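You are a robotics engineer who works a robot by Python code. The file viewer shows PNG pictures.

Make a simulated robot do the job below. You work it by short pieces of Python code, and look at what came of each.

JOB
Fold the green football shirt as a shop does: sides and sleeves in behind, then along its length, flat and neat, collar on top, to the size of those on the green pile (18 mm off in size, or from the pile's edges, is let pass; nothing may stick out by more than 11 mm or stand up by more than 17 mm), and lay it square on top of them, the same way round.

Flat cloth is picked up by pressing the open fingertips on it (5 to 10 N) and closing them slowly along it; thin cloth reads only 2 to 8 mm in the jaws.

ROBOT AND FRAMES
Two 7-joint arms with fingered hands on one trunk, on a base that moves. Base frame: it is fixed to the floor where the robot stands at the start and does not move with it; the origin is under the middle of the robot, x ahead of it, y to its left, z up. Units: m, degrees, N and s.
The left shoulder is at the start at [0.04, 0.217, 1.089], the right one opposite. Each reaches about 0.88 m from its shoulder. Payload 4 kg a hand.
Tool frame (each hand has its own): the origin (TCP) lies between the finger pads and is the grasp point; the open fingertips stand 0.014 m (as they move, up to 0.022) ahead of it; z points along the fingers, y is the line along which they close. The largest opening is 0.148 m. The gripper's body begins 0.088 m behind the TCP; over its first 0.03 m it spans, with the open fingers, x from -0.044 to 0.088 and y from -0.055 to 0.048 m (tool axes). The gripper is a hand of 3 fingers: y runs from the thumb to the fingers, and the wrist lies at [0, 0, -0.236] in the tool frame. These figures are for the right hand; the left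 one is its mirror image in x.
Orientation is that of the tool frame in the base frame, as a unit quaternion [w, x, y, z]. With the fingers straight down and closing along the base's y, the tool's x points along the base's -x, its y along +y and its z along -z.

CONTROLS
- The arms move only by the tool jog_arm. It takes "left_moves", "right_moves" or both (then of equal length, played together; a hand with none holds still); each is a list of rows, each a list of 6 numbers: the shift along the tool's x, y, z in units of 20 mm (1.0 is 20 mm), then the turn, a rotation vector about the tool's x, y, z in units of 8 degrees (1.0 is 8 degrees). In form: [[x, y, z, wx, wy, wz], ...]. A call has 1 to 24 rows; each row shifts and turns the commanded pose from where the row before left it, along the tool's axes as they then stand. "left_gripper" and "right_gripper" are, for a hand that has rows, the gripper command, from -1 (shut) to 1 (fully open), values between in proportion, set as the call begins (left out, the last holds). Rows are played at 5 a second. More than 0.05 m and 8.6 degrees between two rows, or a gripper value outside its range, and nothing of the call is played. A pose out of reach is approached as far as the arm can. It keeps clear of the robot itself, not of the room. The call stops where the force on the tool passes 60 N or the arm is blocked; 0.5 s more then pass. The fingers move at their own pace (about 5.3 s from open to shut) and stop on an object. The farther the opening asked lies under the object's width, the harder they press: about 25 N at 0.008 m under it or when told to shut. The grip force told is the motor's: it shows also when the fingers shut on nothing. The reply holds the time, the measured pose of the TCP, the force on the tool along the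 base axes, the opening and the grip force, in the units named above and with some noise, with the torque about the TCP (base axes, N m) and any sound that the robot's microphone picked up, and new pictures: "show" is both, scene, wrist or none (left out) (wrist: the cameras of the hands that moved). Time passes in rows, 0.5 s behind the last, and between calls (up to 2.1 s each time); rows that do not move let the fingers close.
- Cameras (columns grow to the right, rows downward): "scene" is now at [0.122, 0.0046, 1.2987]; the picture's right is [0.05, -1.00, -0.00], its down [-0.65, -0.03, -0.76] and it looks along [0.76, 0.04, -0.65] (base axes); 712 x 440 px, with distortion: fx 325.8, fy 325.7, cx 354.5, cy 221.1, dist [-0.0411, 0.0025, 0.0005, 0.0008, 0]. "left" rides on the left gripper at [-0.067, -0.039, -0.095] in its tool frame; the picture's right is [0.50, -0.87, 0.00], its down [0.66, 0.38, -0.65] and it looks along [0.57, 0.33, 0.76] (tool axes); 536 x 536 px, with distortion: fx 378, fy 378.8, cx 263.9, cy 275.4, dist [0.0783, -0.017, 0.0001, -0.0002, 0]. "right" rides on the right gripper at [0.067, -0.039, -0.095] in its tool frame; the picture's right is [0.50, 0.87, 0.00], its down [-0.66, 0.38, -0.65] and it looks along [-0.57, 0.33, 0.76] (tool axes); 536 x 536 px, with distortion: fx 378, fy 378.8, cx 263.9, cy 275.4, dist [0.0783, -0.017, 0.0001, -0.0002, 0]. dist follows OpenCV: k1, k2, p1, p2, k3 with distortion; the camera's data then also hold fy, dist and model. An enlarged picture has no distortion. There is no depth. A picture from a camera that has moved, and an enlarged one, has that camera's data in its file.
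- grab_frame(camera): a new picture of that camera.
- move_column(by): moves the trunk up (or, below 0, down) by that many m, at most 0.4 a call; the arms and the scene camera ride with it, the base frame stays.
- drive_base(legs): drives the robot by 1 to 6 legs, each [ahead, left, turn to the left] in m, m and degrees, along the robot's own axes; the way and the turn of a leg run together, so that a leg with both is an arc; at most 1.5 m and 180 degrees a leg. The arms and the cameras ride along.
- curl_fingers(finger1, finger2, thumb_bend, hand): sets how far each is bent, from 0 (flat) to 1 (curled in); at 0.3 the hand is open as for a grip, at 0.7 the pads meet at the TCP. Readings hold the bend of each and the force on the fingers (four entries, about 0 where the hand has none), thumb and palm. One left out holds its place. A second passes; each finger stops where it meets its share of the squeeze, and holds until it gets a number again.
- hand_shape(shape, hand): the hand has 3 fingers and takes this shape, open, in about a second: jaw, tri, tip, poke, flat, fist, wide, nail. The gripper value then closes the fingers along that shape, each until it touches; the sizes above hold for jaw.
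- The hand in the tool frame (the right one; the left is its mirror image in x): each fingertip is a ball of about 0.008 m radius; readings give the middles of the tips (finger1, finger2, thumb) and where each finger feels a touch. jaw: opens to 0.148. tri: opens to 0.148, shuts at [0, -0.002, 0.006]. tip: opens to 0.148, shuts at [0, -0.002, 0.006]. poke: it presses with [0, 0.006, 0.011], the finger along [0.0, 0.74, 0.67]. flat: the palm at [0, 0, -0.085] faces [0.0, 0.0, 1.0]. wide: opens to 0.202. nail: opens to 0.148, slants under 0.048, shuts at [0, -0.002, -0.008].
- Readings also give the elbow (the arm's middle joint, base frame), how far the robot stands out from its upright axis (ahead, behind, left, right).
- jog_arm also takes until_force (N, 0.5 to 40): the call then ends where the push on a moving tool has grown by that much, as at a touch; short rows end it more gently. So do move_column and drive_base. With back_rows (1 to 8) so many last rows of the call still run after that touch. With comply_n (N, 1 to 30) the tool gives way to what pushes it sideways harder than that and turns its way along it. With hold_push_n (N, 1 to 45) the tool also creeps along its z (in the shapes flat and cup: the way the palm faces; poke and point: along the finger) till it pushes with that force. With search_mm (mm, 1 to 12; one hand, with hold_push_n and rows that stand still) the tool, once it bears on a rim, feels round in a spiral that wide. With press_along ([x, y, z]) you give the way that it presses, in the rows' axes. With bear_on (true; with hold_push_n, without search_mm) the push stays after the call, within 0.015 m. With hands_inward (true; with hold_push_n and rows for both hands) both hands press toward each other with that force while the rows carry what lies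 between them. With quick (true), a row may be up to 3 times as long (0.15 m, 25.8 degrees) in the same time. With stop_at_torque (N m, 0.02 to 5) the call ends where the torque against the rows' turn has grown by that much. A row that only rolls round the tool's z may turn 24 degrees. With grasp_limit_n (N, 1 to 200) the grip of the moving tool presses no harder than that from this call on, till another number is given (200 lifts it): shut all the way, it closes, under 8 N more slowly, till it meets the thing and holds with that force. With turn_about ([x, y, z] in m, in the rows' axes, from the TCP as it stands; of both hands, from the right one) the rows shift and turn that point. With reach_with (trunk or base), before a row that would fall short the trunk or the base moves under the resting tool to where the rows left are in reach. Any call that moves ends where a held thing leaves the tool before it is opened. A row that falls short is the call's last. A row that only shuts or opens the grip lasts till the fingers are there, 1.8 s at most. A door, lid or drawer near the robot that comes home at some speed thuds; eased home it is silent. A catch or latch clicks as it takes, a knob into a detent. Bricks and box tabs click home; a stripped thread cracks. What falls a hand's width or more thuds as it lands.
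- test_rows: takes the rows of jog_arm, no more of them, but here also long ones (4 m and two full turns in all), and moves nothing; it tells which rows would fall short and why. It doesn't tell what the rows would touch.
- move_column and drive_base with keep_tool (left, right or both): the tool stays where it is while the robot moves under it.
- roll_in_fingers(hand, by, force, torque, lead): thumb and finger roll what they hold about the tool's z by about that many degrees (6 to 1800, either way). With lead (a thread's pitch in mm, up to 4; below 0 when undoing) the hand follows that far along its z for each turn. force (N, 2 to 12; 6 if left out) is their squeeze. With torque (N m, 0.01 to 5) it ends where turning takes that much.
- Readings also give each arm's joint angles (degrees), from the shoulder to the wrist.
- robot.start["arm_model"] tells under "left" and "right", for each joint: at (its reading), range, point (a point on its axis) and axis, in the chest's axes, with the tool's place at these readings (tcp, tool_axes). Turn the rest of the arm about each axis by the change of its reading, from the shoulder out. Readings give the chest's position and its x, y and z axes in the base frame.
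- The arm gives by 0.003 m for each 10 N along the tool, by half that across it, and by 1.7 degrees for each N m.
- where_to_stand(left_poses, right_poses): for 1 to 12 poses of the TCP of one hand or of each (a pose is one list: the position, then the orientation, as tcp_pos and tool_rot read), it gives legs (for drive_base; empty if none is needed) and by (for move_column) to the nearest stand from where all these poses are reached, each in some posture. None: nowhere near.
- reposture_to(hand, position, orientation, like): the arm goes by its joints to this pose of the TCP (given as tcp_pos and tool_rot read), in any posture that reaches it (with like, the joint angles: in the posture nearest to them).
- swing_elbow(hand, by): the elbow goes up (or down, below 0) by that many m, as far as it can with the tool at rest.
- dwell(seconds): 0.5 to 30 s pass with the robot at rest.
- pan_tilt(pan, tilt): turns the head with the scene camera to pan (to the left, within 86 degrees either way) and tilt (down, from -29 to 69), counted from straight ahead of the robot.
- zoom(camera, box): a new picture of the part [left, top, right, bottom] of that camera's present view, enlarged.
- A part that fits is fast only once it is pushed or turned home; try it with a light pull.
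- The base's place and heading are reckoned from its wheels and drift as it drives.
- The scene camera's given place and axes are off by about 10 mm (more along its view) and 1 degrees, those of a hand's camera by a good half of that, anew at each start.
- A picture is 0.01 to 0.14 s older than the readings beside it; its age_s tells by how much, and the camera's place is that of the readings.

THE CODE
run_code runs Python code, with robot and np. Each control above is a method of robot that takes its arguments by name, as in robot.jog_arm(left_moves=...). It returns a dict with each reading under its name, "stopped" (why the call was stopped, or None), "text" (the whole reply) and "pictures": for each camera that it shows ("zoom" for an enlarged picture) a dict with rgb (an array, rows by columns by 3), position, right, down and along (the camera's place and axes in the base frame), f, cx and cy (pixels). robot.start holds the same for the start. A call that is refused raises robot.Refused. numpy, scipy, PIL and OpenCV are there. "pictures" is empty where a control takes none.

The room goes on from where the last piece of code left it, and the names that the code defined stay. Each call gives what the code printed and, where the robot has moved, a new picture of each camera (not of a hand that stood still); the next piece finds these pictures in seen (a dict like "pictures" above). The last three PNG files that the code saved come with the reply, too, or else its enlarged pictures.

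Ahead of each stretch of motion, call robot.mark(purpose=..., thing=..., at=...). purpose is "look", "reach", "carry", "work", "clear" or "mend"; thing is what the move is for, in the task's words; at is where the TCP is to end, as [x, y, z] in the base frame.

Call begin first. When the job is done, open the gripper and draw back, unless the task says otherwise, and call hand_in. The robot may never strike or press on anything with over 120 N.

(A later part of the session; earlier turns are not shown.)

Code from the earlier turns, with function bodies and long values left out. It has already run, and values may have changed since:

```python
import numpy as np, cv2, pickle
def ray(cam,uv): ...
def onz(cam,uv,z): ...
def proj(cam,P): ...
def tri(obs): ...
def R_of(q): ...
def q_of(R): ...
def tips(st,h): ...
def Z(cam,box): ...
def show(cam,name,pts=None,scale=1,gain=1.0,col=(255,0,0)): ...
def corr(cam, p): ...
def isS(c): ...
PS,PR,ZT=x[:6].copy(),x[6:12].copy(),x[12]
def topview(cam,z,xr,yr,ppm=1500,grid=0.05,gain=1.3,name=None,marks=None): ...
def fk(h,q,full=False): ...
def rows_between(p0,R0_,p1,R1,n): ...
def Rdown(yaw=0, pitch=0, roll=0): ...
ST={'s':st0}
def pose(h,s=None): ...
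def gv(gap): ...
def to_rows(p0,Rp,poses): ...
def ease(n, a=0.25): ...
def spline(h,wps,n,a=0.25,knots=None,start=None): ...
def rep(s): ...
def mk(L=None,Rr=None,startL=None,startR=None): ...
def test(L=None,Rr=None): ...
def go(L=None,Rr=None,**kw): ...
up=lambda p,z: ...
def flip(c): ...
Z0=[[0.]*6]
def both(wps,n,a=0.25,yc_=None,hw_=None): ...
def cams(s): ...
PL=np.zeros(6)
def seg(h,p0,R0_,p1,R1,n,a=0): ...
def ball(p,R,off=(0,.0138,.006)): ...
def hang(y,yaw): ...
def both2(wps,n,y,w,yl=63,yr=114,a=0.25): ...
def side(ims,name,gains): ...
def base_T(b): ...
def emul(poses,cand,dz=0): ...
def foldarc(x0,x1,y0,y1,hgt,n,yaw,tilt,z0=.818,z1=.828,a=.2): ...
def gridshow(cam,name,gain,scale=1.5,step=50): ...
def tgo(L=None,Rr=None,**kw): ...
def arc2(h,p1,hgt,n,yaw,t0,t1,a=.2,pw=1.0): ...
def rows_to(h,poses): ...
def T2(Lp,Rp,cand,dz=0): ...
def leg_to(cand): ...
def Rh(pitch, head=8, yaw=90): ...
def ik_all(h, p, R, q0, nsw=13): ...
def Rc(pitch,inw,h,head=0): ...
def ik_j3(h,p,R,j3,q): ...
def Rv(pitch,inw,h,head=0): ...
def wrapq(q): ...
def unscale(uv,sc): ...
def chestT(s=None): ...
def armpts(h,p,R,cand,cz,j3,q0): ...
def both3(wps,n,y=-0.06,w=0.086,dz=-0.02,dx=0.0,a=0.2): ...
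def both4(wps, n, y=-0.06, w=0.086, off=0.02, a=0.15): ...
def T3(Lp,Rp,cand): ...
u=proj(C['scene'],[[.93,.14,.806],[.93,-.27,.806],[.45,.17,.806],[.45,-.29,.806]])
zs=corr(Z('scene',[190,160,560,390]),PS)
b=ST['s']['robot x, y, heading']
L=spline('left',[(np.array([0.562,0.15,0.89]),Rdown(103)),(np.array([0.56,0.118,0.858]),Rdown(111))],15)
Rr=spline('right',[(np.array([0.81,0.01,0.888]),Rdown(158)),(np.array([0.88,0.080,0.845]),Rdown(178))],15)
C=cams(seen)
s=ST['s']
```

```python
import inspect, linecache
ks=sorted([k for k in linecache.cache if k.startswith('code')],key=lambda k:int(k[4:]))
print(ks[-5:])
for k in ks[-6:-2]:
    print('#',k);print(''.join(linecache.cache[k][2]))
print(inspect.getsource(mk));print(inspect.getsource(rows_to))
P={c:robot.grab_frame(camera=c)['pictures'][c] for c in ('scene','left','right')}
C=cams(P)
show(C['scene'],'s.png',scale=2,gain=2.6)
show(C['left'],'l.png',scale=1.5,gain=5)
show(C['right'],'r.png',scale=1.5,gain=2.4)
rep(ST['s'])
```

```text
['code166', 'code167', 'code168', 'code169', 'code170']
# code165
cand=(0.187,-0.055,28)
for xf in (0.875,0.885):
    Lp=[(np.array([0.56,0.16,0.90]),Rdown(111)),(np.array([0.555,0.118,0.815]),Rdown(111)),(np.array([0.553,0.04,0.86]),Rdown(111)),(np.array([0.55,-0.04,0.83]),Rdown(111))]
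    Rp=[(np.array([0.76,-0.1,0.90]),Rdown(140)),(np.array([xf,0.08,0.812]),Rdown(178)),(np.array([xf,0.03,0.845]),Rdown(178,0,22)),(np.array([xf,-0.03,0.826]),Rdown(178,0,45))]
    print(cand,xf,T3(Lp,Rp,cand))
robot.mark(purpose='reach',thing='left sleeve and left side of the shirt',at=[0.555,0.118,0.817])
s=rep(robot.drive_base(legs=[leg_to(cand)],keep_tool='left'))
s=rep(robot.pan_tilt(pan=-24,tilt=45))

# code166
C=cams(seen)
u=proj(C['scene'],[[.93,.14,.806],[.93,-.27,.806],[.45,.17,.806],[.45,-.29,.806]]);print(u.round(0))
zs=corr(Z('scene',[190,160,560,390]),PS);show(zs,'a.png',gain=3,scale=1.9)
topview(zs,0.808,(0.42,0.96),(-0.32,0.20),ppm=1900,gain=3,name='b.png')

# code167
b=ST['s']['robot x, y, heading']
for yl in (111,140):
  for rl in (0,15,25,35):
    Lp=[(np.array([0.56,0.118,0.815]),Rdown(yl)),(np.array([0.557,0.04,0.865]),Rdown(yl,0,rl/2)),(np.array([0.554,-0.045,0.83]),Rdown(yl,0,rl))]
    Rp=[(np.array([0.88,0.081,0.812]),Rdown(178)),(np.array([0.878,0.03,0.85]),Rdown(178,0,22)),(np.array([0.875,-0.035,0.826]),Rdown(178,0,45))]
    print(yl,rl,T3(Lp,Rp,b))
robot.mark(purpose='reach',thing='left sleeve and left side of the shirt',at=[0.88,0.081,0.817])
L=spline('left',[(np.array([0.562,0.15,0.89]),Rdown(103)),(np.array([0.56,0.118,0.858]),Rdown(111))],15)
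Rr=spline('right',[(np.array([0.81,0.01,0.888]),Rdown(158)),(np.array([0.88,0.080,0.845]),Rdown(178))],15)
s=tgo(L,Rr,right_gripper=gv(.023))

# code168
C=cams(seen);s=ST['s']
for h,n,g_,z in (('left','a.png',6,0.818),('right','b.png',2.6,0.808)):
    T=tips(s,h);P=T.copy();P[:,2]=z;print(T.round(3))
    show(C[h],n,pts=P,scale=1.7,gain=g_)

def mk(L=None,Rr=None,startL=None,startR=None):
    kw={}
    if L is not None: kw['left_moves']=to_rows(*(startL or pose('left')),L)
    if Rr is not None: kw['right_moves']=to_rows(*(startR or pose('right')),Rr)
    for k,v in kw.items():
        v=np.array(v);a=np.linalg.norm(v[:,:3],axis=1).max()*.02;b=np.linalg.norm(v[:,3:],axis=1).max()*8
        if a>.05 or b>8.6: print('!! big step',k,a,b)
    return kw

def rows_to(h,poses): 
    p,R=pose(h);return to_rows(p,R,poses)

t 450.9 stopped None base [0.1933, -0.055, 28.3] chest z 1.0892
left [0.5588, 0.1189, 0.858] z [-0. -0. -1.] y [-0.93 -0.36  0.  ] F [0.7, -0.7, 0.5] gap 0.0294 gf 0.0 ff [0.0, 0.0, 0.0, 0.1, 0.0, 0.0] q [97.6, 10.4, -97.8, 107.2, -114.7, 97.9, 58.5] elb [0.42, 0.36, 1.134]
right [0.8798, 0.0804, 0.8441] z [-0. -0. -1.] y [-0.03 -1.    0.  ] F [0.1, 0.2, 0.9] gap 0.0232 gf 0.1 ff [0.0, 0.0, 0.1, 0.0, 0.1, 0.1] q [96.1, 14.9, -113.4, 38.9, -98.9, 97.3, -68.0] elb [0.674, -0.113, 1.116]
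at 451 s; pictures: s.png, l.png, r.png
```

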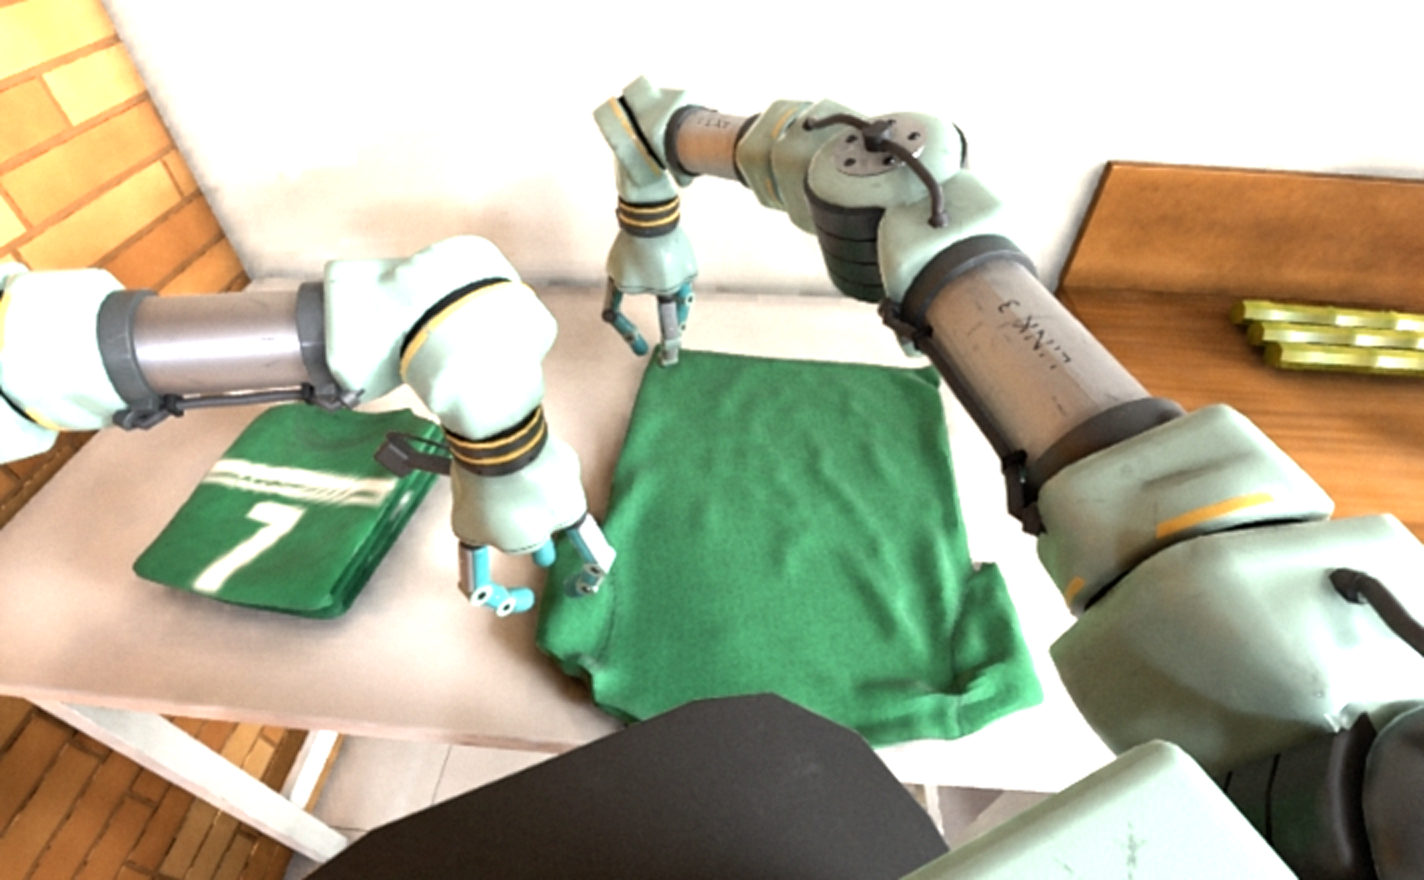

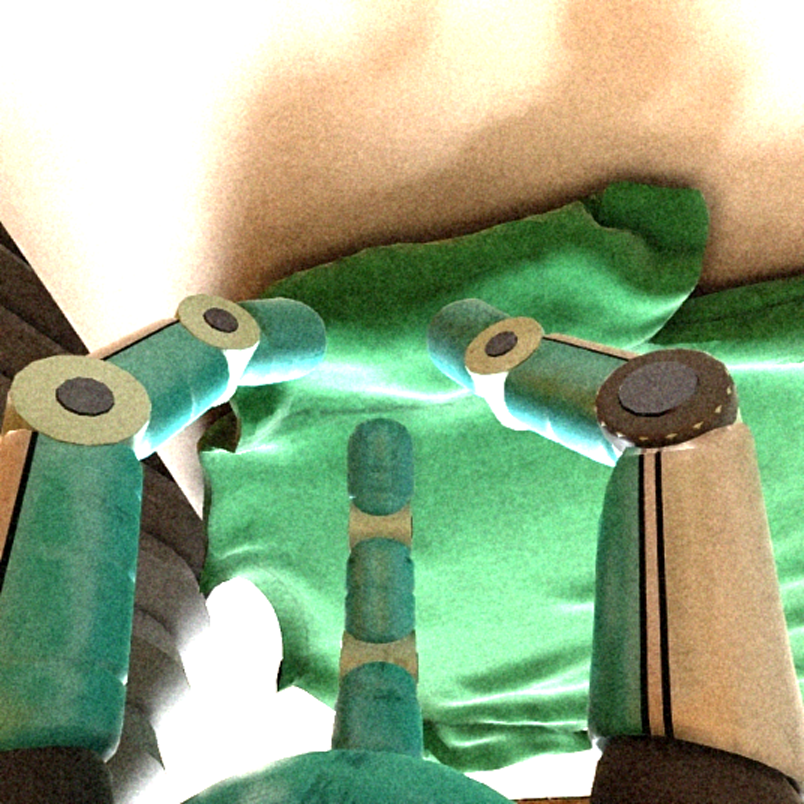

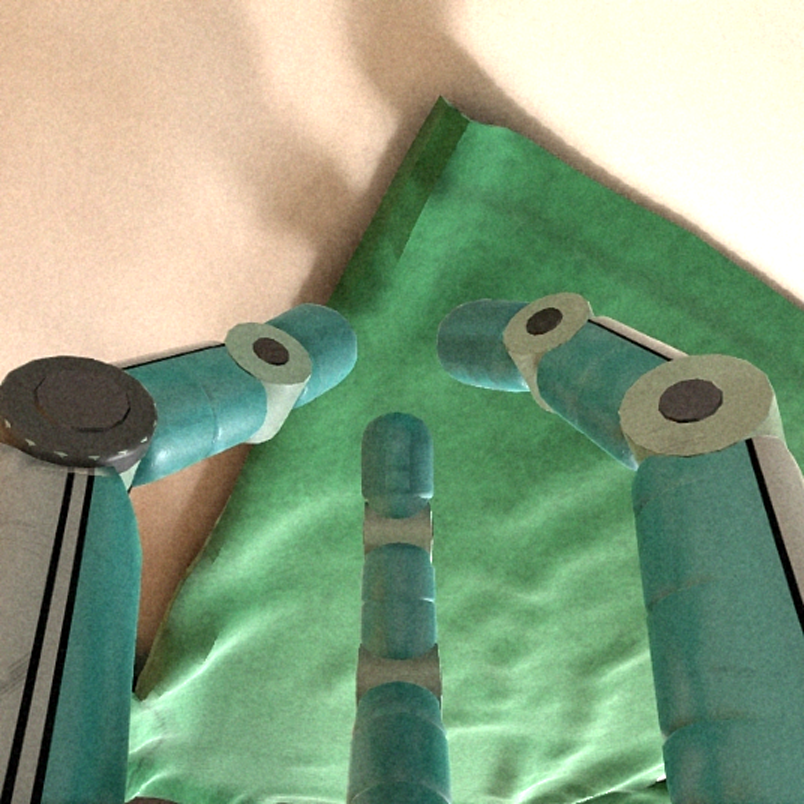

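```python
robot.mark(purpose='reach',thing='left sleeve and left side of the shirt',at=[0.56,0.116,0.817])
cL=np.array([0.56,0.116,0]);cR=np.array([0.88,0.078,0])
RL=Rdown(111);RR=Rdown(178)
zl=(.848,.838,.830,.824,.820,.817,.814,.811);zr=(.839,.833,.827,.822,.818,.815,.812,.809)
s=tgo([(up(cL,z),RL) for z in zl],[(up(cR,z),RR) for z in zr],until_force=4.5)
s=rep(robot.jog_arm(left_moves=Z0*3,right_moves=Z0*3,hold_push_n=6))
s=rep(robot.jog_arm(left_moves=Z0*8,right_moves=Z0*8,left_gripper=-1,right_gripper=-1,hold_push_n=6))
if not s['stopped']:
    robot.mark(purpose='work',thing='fold the left side and sleeve of the green football shirt in',at=[.554,-.025,.832])
    pl,_=pose('left');pr,_=pose('right')
    FL=foldarc(pl[0],.554,pl[1],-.022,.045,19,111,12,z0=pl[2],z1=.834)
    FR=foldarc(pr[0],.876,pr[1],-.013,.032,19,178,45,z0=pr[2],z1=.830)
    s=tgo(FL[:7],FR[:7])
    a=corr(Z('scene',[190,160,560,390]),PS);show(a,'a.png',gain=3,scale=1.7)
```

```text
t 453.8 stopped stopped in row 8 (right hand): the force on the tool changed by as much as was asked; the commanded pose now lies on the row's line, as far along as the tool got base [0.1933, -0.055, 28.3] chest z 1.0892
left [0.5606, 0.116, 0.8168] z [ 0.01  0.   -1.  ] y [-0.93 -0.36 -0.01] F [0.5, -0.7, 2.6] gap 0.03 gf 0.0 ff [0.0, 0.0, 0.0, 0.0, 0.1, 0.0] q [93.5, 9.4, -100.7, 106.6, -118.9, 95.0, 60.8] elb [0.426, 0.356, 1.107]
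right [0.8808, 0.0783, 0.8163] z [-0. -0. -1.] y [-0.03 -1.    0.  ] F [0.7, 0.0, 3.1] gap 0.0232 gf 0.1 ff [0.1, 0.1, 0.0, 0.0, 0.1, 0.1] q [93.2, 14.7, -113.0, 37.7, -98.9, 94.7, -67.4] elb [0.675, -0.112, 1.098]
t 454.5 stopped None base [0.1933, -0.055, 28.3] chest z 1.0893
left [0.5605, 0.1163, 0.8168] z [ 0.01  0.   -1.  ] y [-0.93 -0.36 -0.01] F [0.6, -1.2, 4.4] gap 0.0289 gf 0.0 ff [0.0, 0.0, 0.0, 0.0, 0.1, 0.1] q [93.5, 9.4, -100.8, 106.6, -118.9, 95.0, 60.8] elb [0.426, 0.356, 1.107]
right [0.8803, 0.0783, 0.8164] z [-0. -0. -1.] y [-0.03 -1.    0.  ] F [1.5, -0.1, 4.7] gap 0.0227 gf 0.1 ff [0.0, 0.0, 0.0, 0.0, 0.0, 0.1] q [93.3, 14.9, -113.0, 38.3, -99.0, 94.4, -67.0] elb [0.675, -0.113, 1.099]
t 457.7 stopped None base [0.1933, -0.055, 28.3] chest z 1.0893
left [0.5606, 0.1162, 0.8165] z [ 0.01  0.   -1.  ] y [-0.93 -0.36 -0.01] F [0.7, -0.7, 5.7] gap 0.0041 gf 25.0 ff [0.1, 0.0, 0.0, 0.0, 0.0, 0.0] q [93.5, 9.3, -100.8, 106.5, -118.9, 95.0, 60.8] elb [0.426, 0.356, 1.107]
right [0.88, 0.0784, 0.8169] z [-0. -0. -1.] y [-0.03 -1.    0.  ] F [0.0, 0.0, 5.5] gap 0.0 gf 25.3 ff [0.0, 0.0, 0.0, 0.0, 0.0, 0.1] q [93.2, 14.8, -112.9, 37.9, -98.9, 94.6, -67.3] elb [0.675, -0.112, 1.099]
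t 459.8 stopped None base [0.1933, -0.055, 28.3] chest z 1.0892
left [0.5589, 0.0795, 0.8583] z [-0.    0.07 -1.  ] y [-0.93 -0.36 -0.03] F [0.4, -0.6, -0.4] gap 0.0038 gf 25.0 ff [0.1, 0.0, 0.1, 0.1, 0.0, 0.1] q [99.0, 2.3, -98.7, 105.2, -116.0, 100.6, 63.4] elb [0.445, 0.315, 1.143]
right [0.878, 0.0532, 0.8451] z [ 0.    0.27 -0.96] y [-0.04 -0.96 -0.27] F [1.3, 0.5, 0.7] gap 0.0 gf 25.4 ff [0.1, 0.0, 0.0, 0.0, 0.0, 0.0] q [94.7, 32.8, -103.6, 61.3, -95.6, 81.7, -57.7] elb [0.693, -0.224, 1.109]
at 460 s; pictures: scene, right, left, a.png
```

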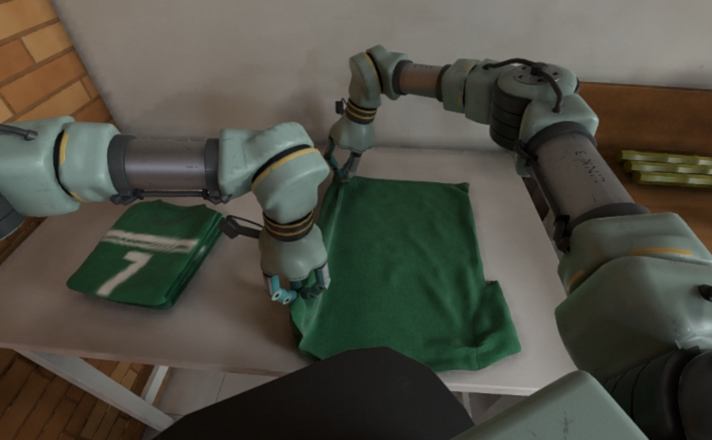

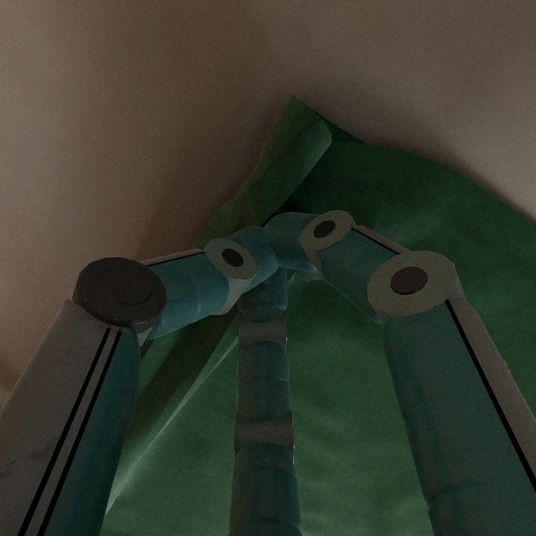

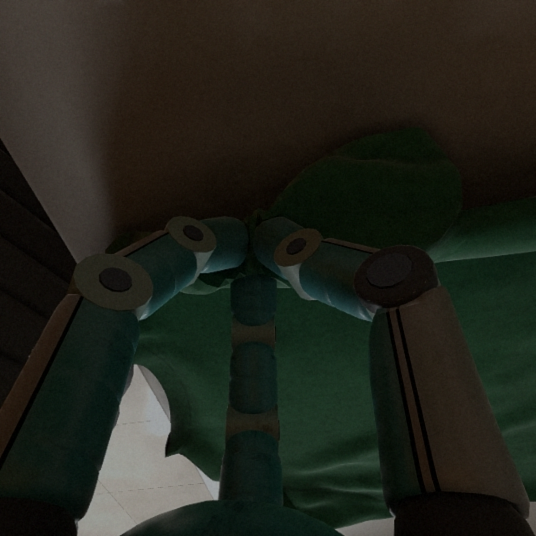

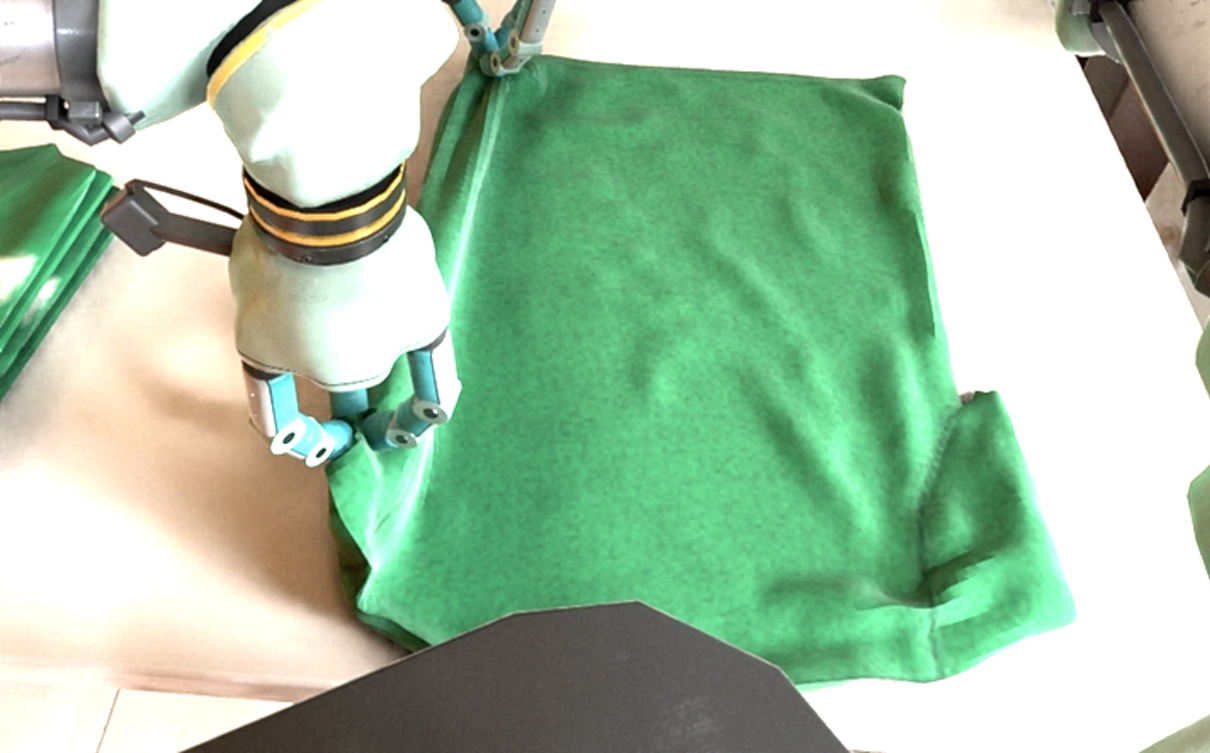

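```python
s=tgo(FL[7:],FR[7:])
a=corr(Z('scene',[190,160,560,390]),PS);show(a,'a.png',gain=3,scale=1.7)
topview(a,0.810,(0.42,0.96),(-0.30,0.16),ppm=1900,gain=3,name='b.png',grid=.02)
c=corr(robot.grab_frame(camera='right')['pictures']['right'],PR)
topview(c,.808,(.6,.96),(-.1,.14),ppm=2600,grid=.02,name='c.png',gain=2.6);
```

```text
t 463.3 stopped None base [0.1933, -0.055, 28.3] chest z 1.0892
left [0.5539, -0.0223, 0.8338] z [-0.01  0.21 -0.98] y [-0.93 -0.35 -0.07] F [0.2, -0.7, 0.3] gap 0.0038 gf 24.8 ff [0.1, 0.0, 0.0, 0.1, 0.1, 0.0] q [98.9, -18.0, -102.1, 94.1, -116.8, 104.6, 70.0] elb [0.481, 0.191, 1.136]
right [0.8762, -0.013, 0.8302] z [-0.    0.71 -0.7 ] y [-0.03 -0.7  -0.71] F [2.0, 0.3, 1.7] gap 0.0 gf 25.4 ff [0.0, 0.0, 0.1, 0.1, 0.0, 0.0] q [76.9, 54.6, -84.8, 73.5, -75.2, 61.2, -72.3] elb [0.663, -0.362, 1.039]
at 463 s; pictures: scene, right, left, a.png, b.png, c.png
```

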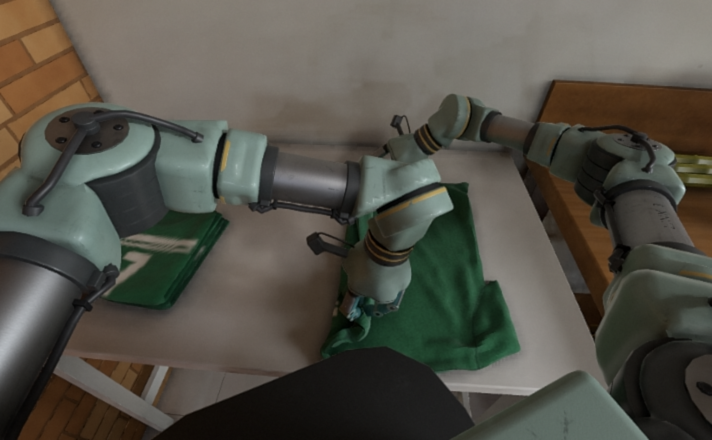

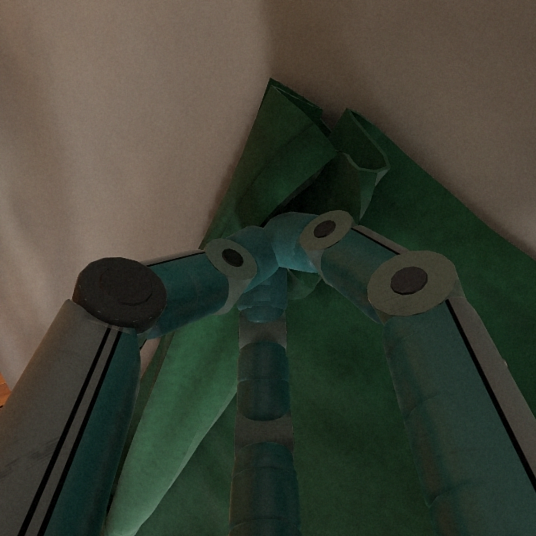

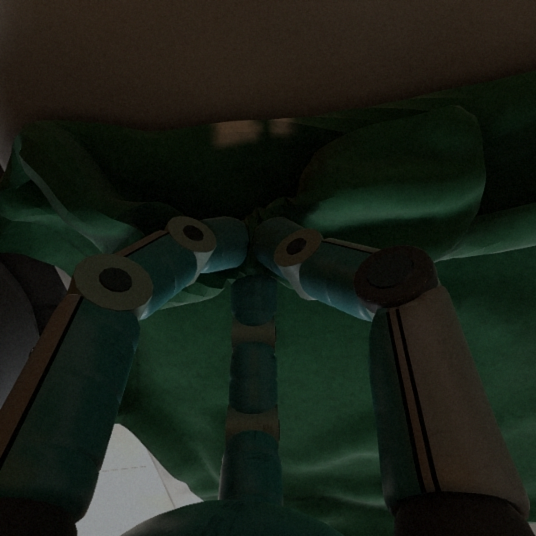

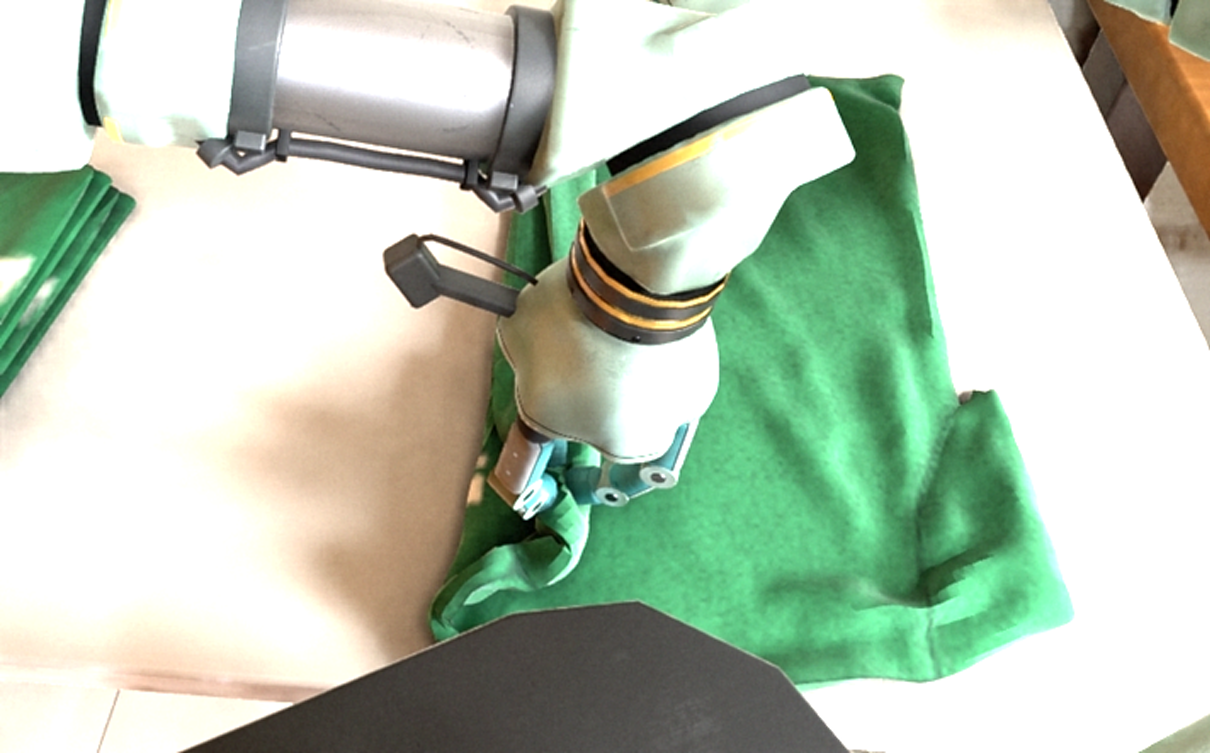

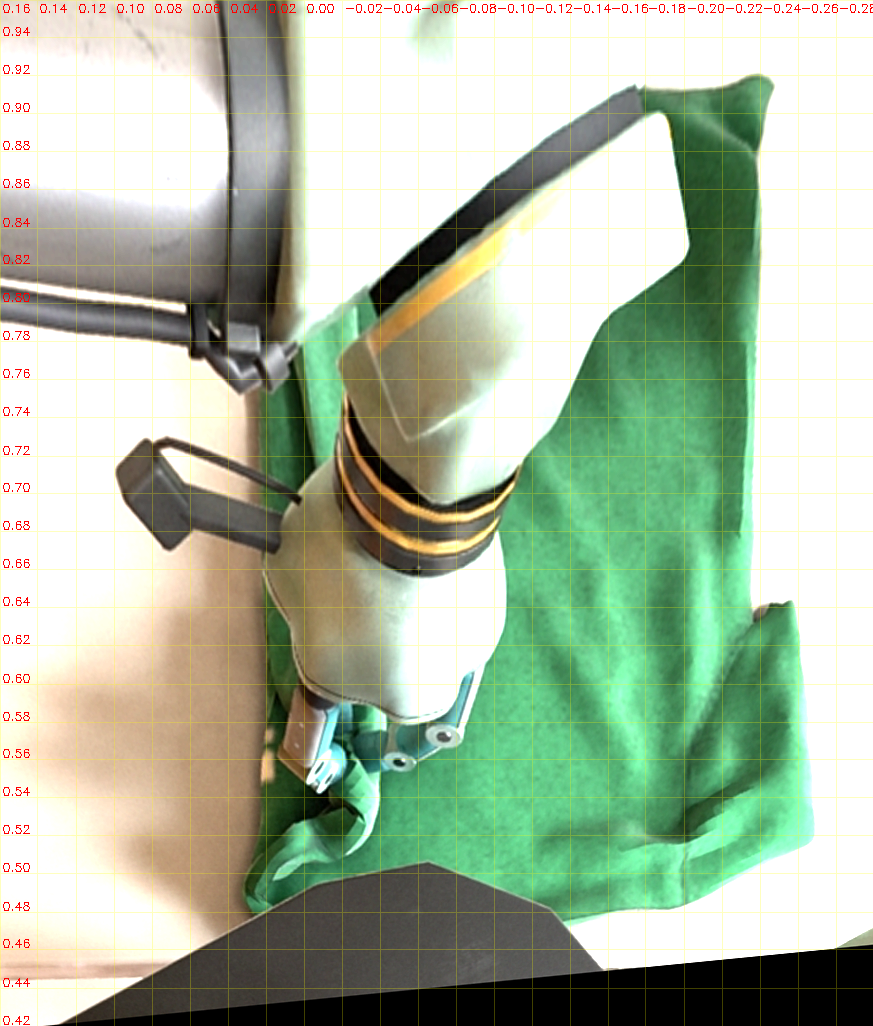

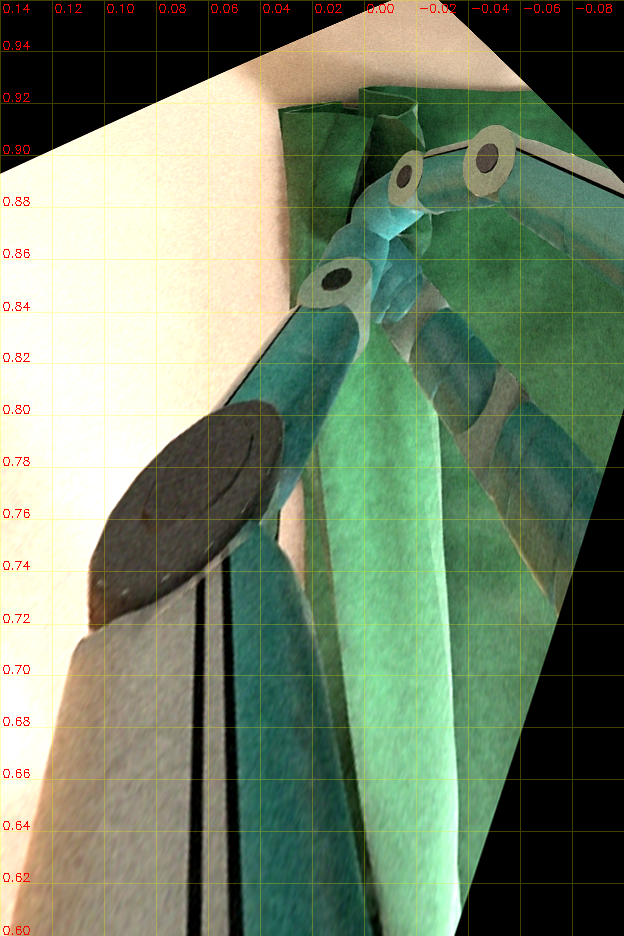

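```python
cl=corr(robot.grab_frame(camera='left')['pictures']['left'],PL)
show(cl,'a.png',gain=6,scale=1.7)
topview(cl,.810,(.42,.76),(-.10,.12),ppm=2800,grid=.02,name='b.png',gain=6);
z=corr(Z('scene',[300,270,420,370]),PS);show(z,'c.png',gain=3.2,scale=1.5)
```

```text
at 463 s; pictures: a.png, b.png, c.png
```

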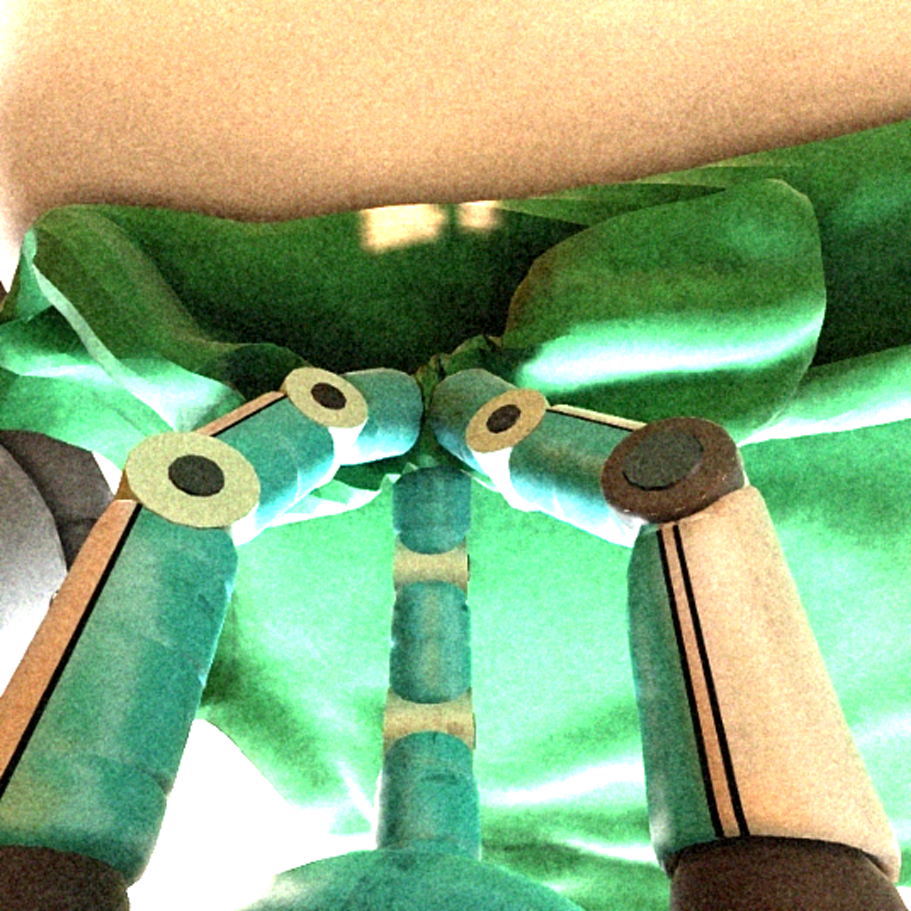

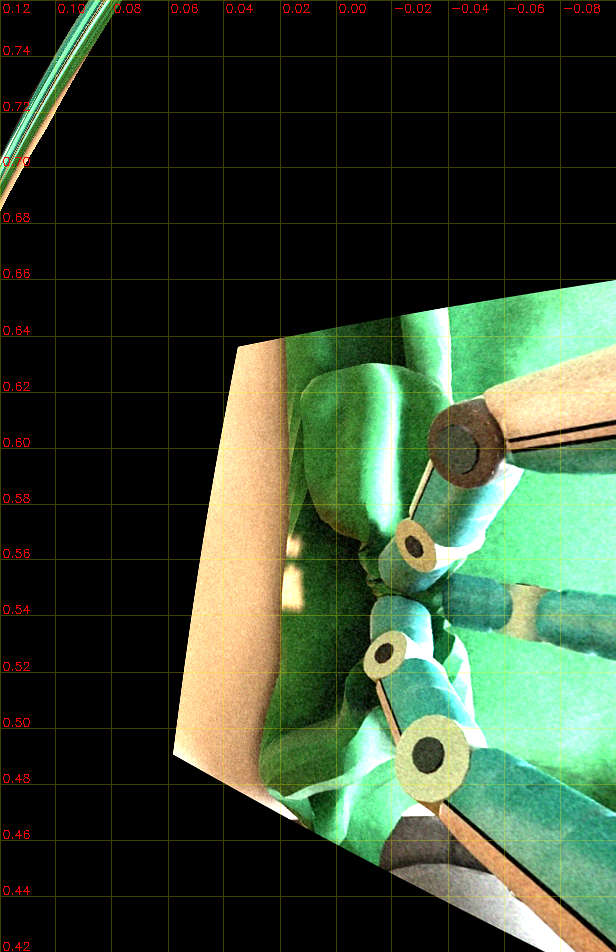

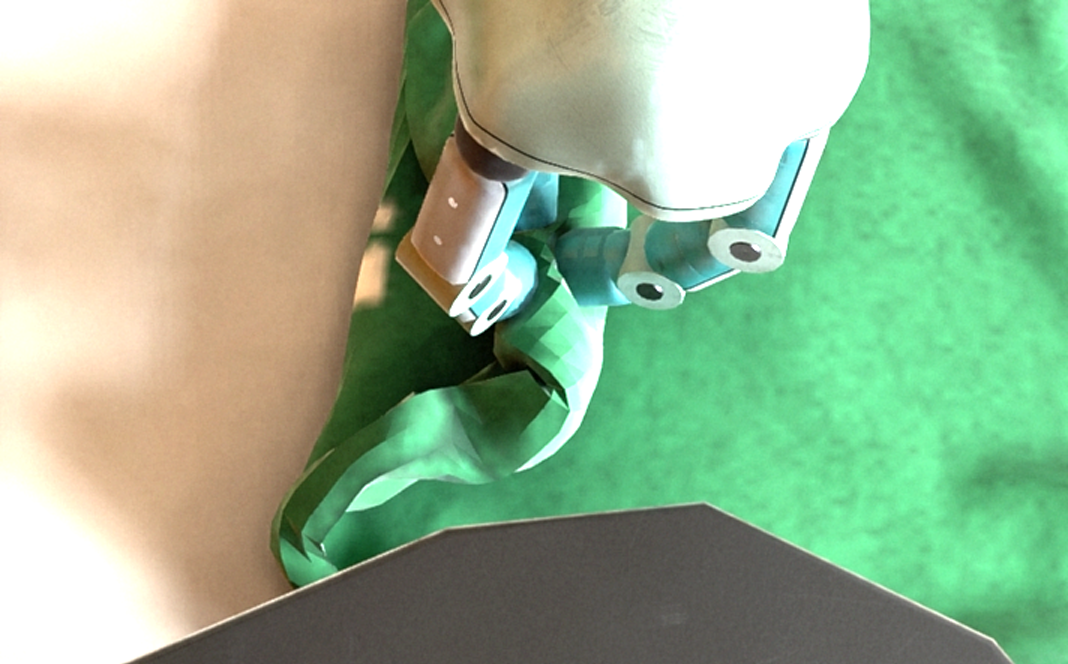

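```python
robot.mark(purpose='mend',thing='left side fold of the green football shirt, which ran 15 mm too far in at the sleeve',at=[.555,-0.002,.834])
L=spline('left',[(np.array([0.556,0.015,0.862]),Rdown(111,0,8)),(np.array([0.558,0.05,0.858]),Rdown(111,0,3)),(np.array([0.560,0.078,0.838]),Rdown(111,0,0))],11)
Rr=spline('right',[(np.array([0.877,0.005,0.84]),Rdown(178,0,42)),(np.array([0.878,0.025,0.838]),Rdown(178,0,38))],11)
L2=spline('left',[(np.array([0.557,0.04,0.846]),Rdown(111,0,6)),(np.array([0.555,0.015,0.843]),Rdown(111,0,11)),(np.array([0.554,-0.002,0.835]),Rdown(111,0,14))],11,start=L[-1])
R2=spline('right',[(np.array([0.879,0.002,0.838]),Rdown(178,0,44)),(np.array([0.879,-0.018,0.829]),Rdown(178,0,48))],11,start=Rr[-1])
test(L+L2,Rr+R2)
s=tgo(L,Rr)
a=corr(Z('scene',[190,160,560,390]),PS);show(a,'a.png',gain=3,scale=1.5)
topview(a,0.810,(0.42,0.96),(-0.30,0.16),ppm=1900,gain=3,name='b.png',grid=.02);
```

```text
every row is in reach
left fingertips at the last pose, as now bent (base frame): [[0.547, 0.005, 0.829], [0.553, -0.011, 0.826], [0.562, 0.003, 0.831]]
right fingertips at the last pose, as now bent (base frame): [[0.887, -0.016, 0.822], [0.871, -0.015, 0.823], [0.88, -0.014, 0.828]]
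t 466.0 stopped None base [0.1933, -0.055, 28.3] chest z 1.0892
left [0.5599, 0.0781, 0.8385] z [ 0.  0. -1.] y [-0.93 -0.36 -0.  ] F [0.7, -0.9, 0.3] gap 0.0038 gf 25.3 ff [0.0, 0.0, 0.0, 0.0, 0.0, 0.1] q [95.8, 4.4, -99.0, 105.7, -116.4, 96.4, 63.9] elb [0.441, 0.328, 1.122]
right [0.8786, 0.0248, 0.8383] z [-0.    0.61 -0.79] y [-0.03 -0.79 -0.61] F [2.2, 0.1, 1.2] gap 0.0 gf 25.3 ff [0.0, 0.1, 0.0, 0.0, 0.0, 0.1] q [83.4, 47.9, -90.0, 71.2, -83.2, 65.0, -63.8] elb [0.679, -0.32, 1.059]
at 466 s; pictures: scene, right, left, a.png, b.png
```

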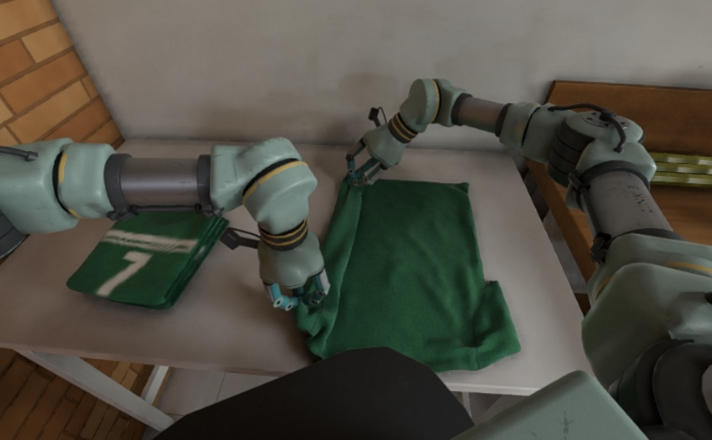

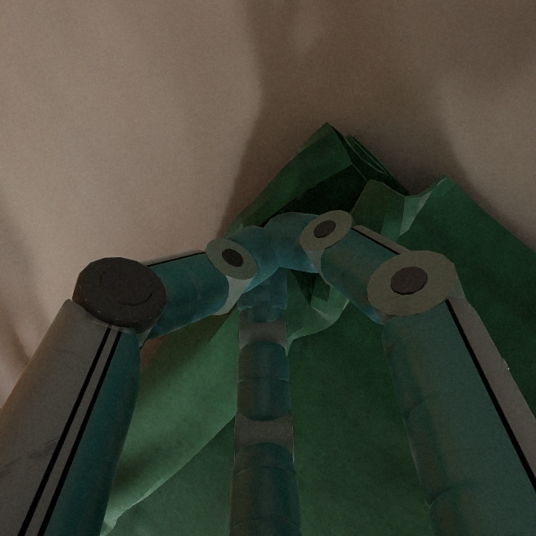

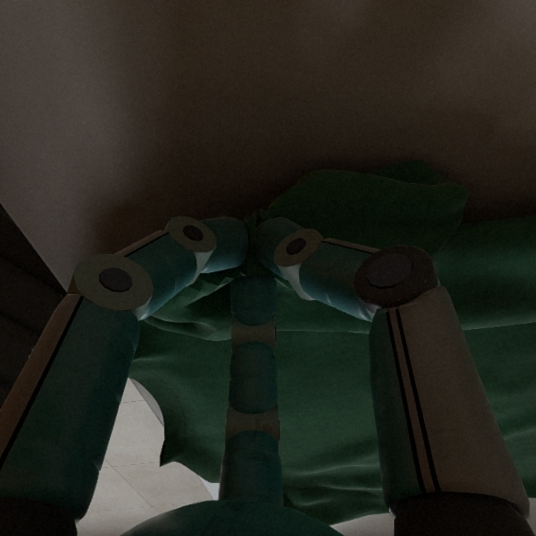

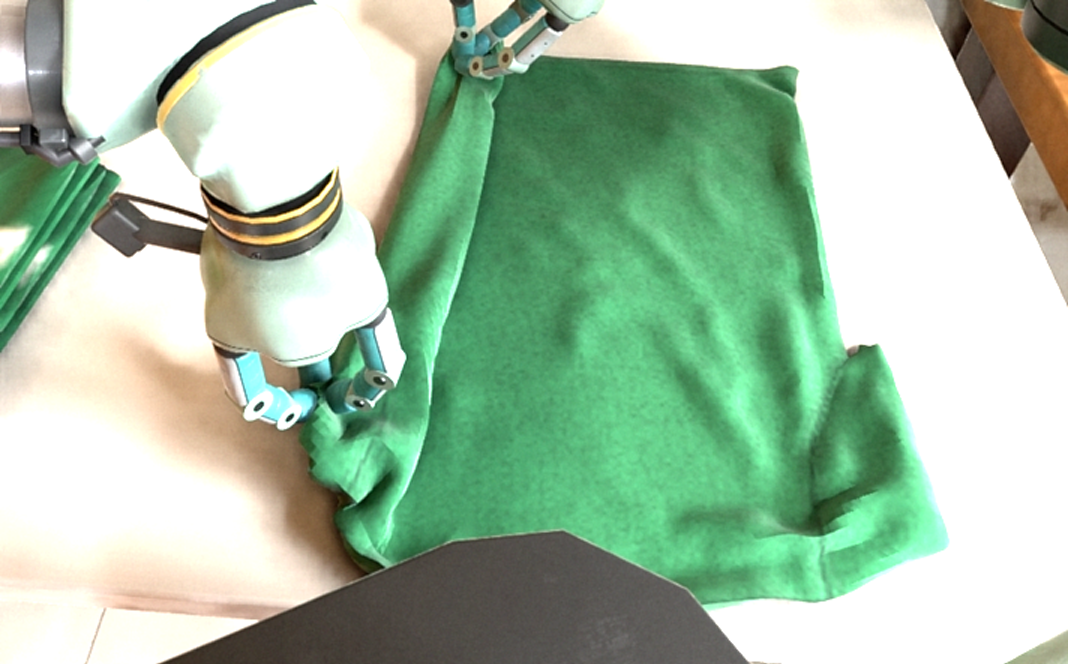

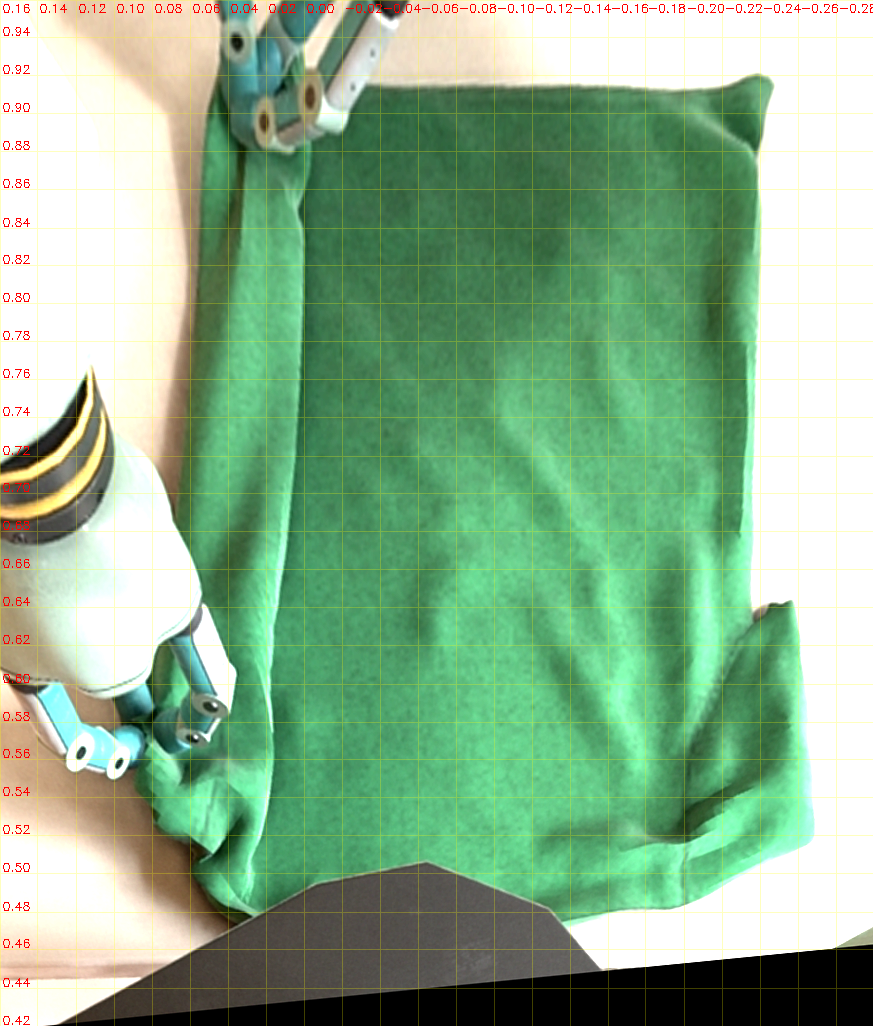

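```python
L=spline('left',[(np.array([0.561,0.105,0.831]),Rdown(111,0,0))],6)
Rr=spline('right',[(np.array([0.879,0.058,0.832]),Rdown(178,0,22))],6)
s=tgo(L,Rr)
a0=corr(Z('scene',[190,160,560,390]),PS)
topview(a0,0.810,(0.42,0.96),(-0.12,0.16),ppm=1700,gain=3,name='a.png',grid=.02);
robot.mark(purpose='work',thing='fold the left side and sleeve of the green football shirt in',at=[.555,-0.002,.834])
L2=spline('left',[(np.array([0.559,0.085,0.848]),Rdown(111,0,4)),(np.array([0.557,0.05,0.854]),Rdown(111,0,10)),(np.array([0.556,0.025,0.848]),Rdown(111,0,13))],10)
R2=spline('right',[(np.array([0.879,0.04,0.846]),Rdown(178,0,30)),(np.array([0.878,0.018,0.848]),Rdown(178,0,40)),(np.array([0.877,0.0,0.84]),Rdown(178,0,46))],10)
s=tgo(L2,R2)
a=corr(Z('scene',[190,160,560,390]),PS)
topview(a,0.810,(0.42,0.96),(-0.12,0.16),ppm=1700,gain=3,name='b.png',grid=.02);
cl=corr(robot.grab_frame(camera='left')['pictures']['left'],PL)
topview(cl,.815,(.42,.76),(-.08,.12),ppm=2600,grid=.02,name='c.png',gain=6);
```

```text
t 467.6 stopped None base [0.1933, -0.055, 28.3] chest z 1.0892
left [0.5608, 0.1049, 0.8308] z [ 0.  0. -1.] y [-0.93 -0.36 -0.  ] F [1.1, -0.7, 0.6] gap 0.0038 gf 24.6 ff [0.0, 0.0, 0.0, 0.1, 0.0, 0.0] q [95.4, 7.9, -100.2, 106.4, -116.7, 95.4, 61.5] elb [0.43, 0.347, 1.119]
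right [0.8793, 0.0578, 0.8314] z [ 0.01  0.37 -0.93] y [-0.04 -0.93 -0.37] F [1.4, -0.1, 0.8] gap 0.0 gf 25.0 ff [0.0, 0.0, 0.0, 0.0, 0.0, 0.0] q [91.0, 35.7, -100.0, 63.3, -93.2, 75.3, -57.0] elb [0.693, -0.242, 1.091]
t 470.1 stopped None base [0.1933, -0.055, 28.3] chest z 1.0892
left [0.5559, 0.0252, 0.8485] z [ 0.01  0.22 -0.98] y [-0.93 -0.35 -0.08] F [0.2, -0.4, 0.4] gap 0.0038 gf 25.3 ff [0.1, 0.0, 0.0, 0.0, 0.0, 0.0] q [101.4, -11.3, -102.4, 99.5, -116.7, 104.4, 68.3] elb [0.472, 0.232, 1.153]
right [0.8771, 0.0004, 0.8403] z [-0.01  0.72 -0.69] y [-0.03 -0.69 -0.72] F [2.0, 0.7, 1.6] gap 0.0 gf 25.0 ff [0.0, 0.0, 0.0, 0.1, 0.0, 0.0] q [77.4, 53.3, -83.8, 72.8, -75.5, 62.1, -71.9] elb [0.666, -0.354, 1.04]
at 470 s; pictures: scene, right, left, a.png, b.png, c.png
```

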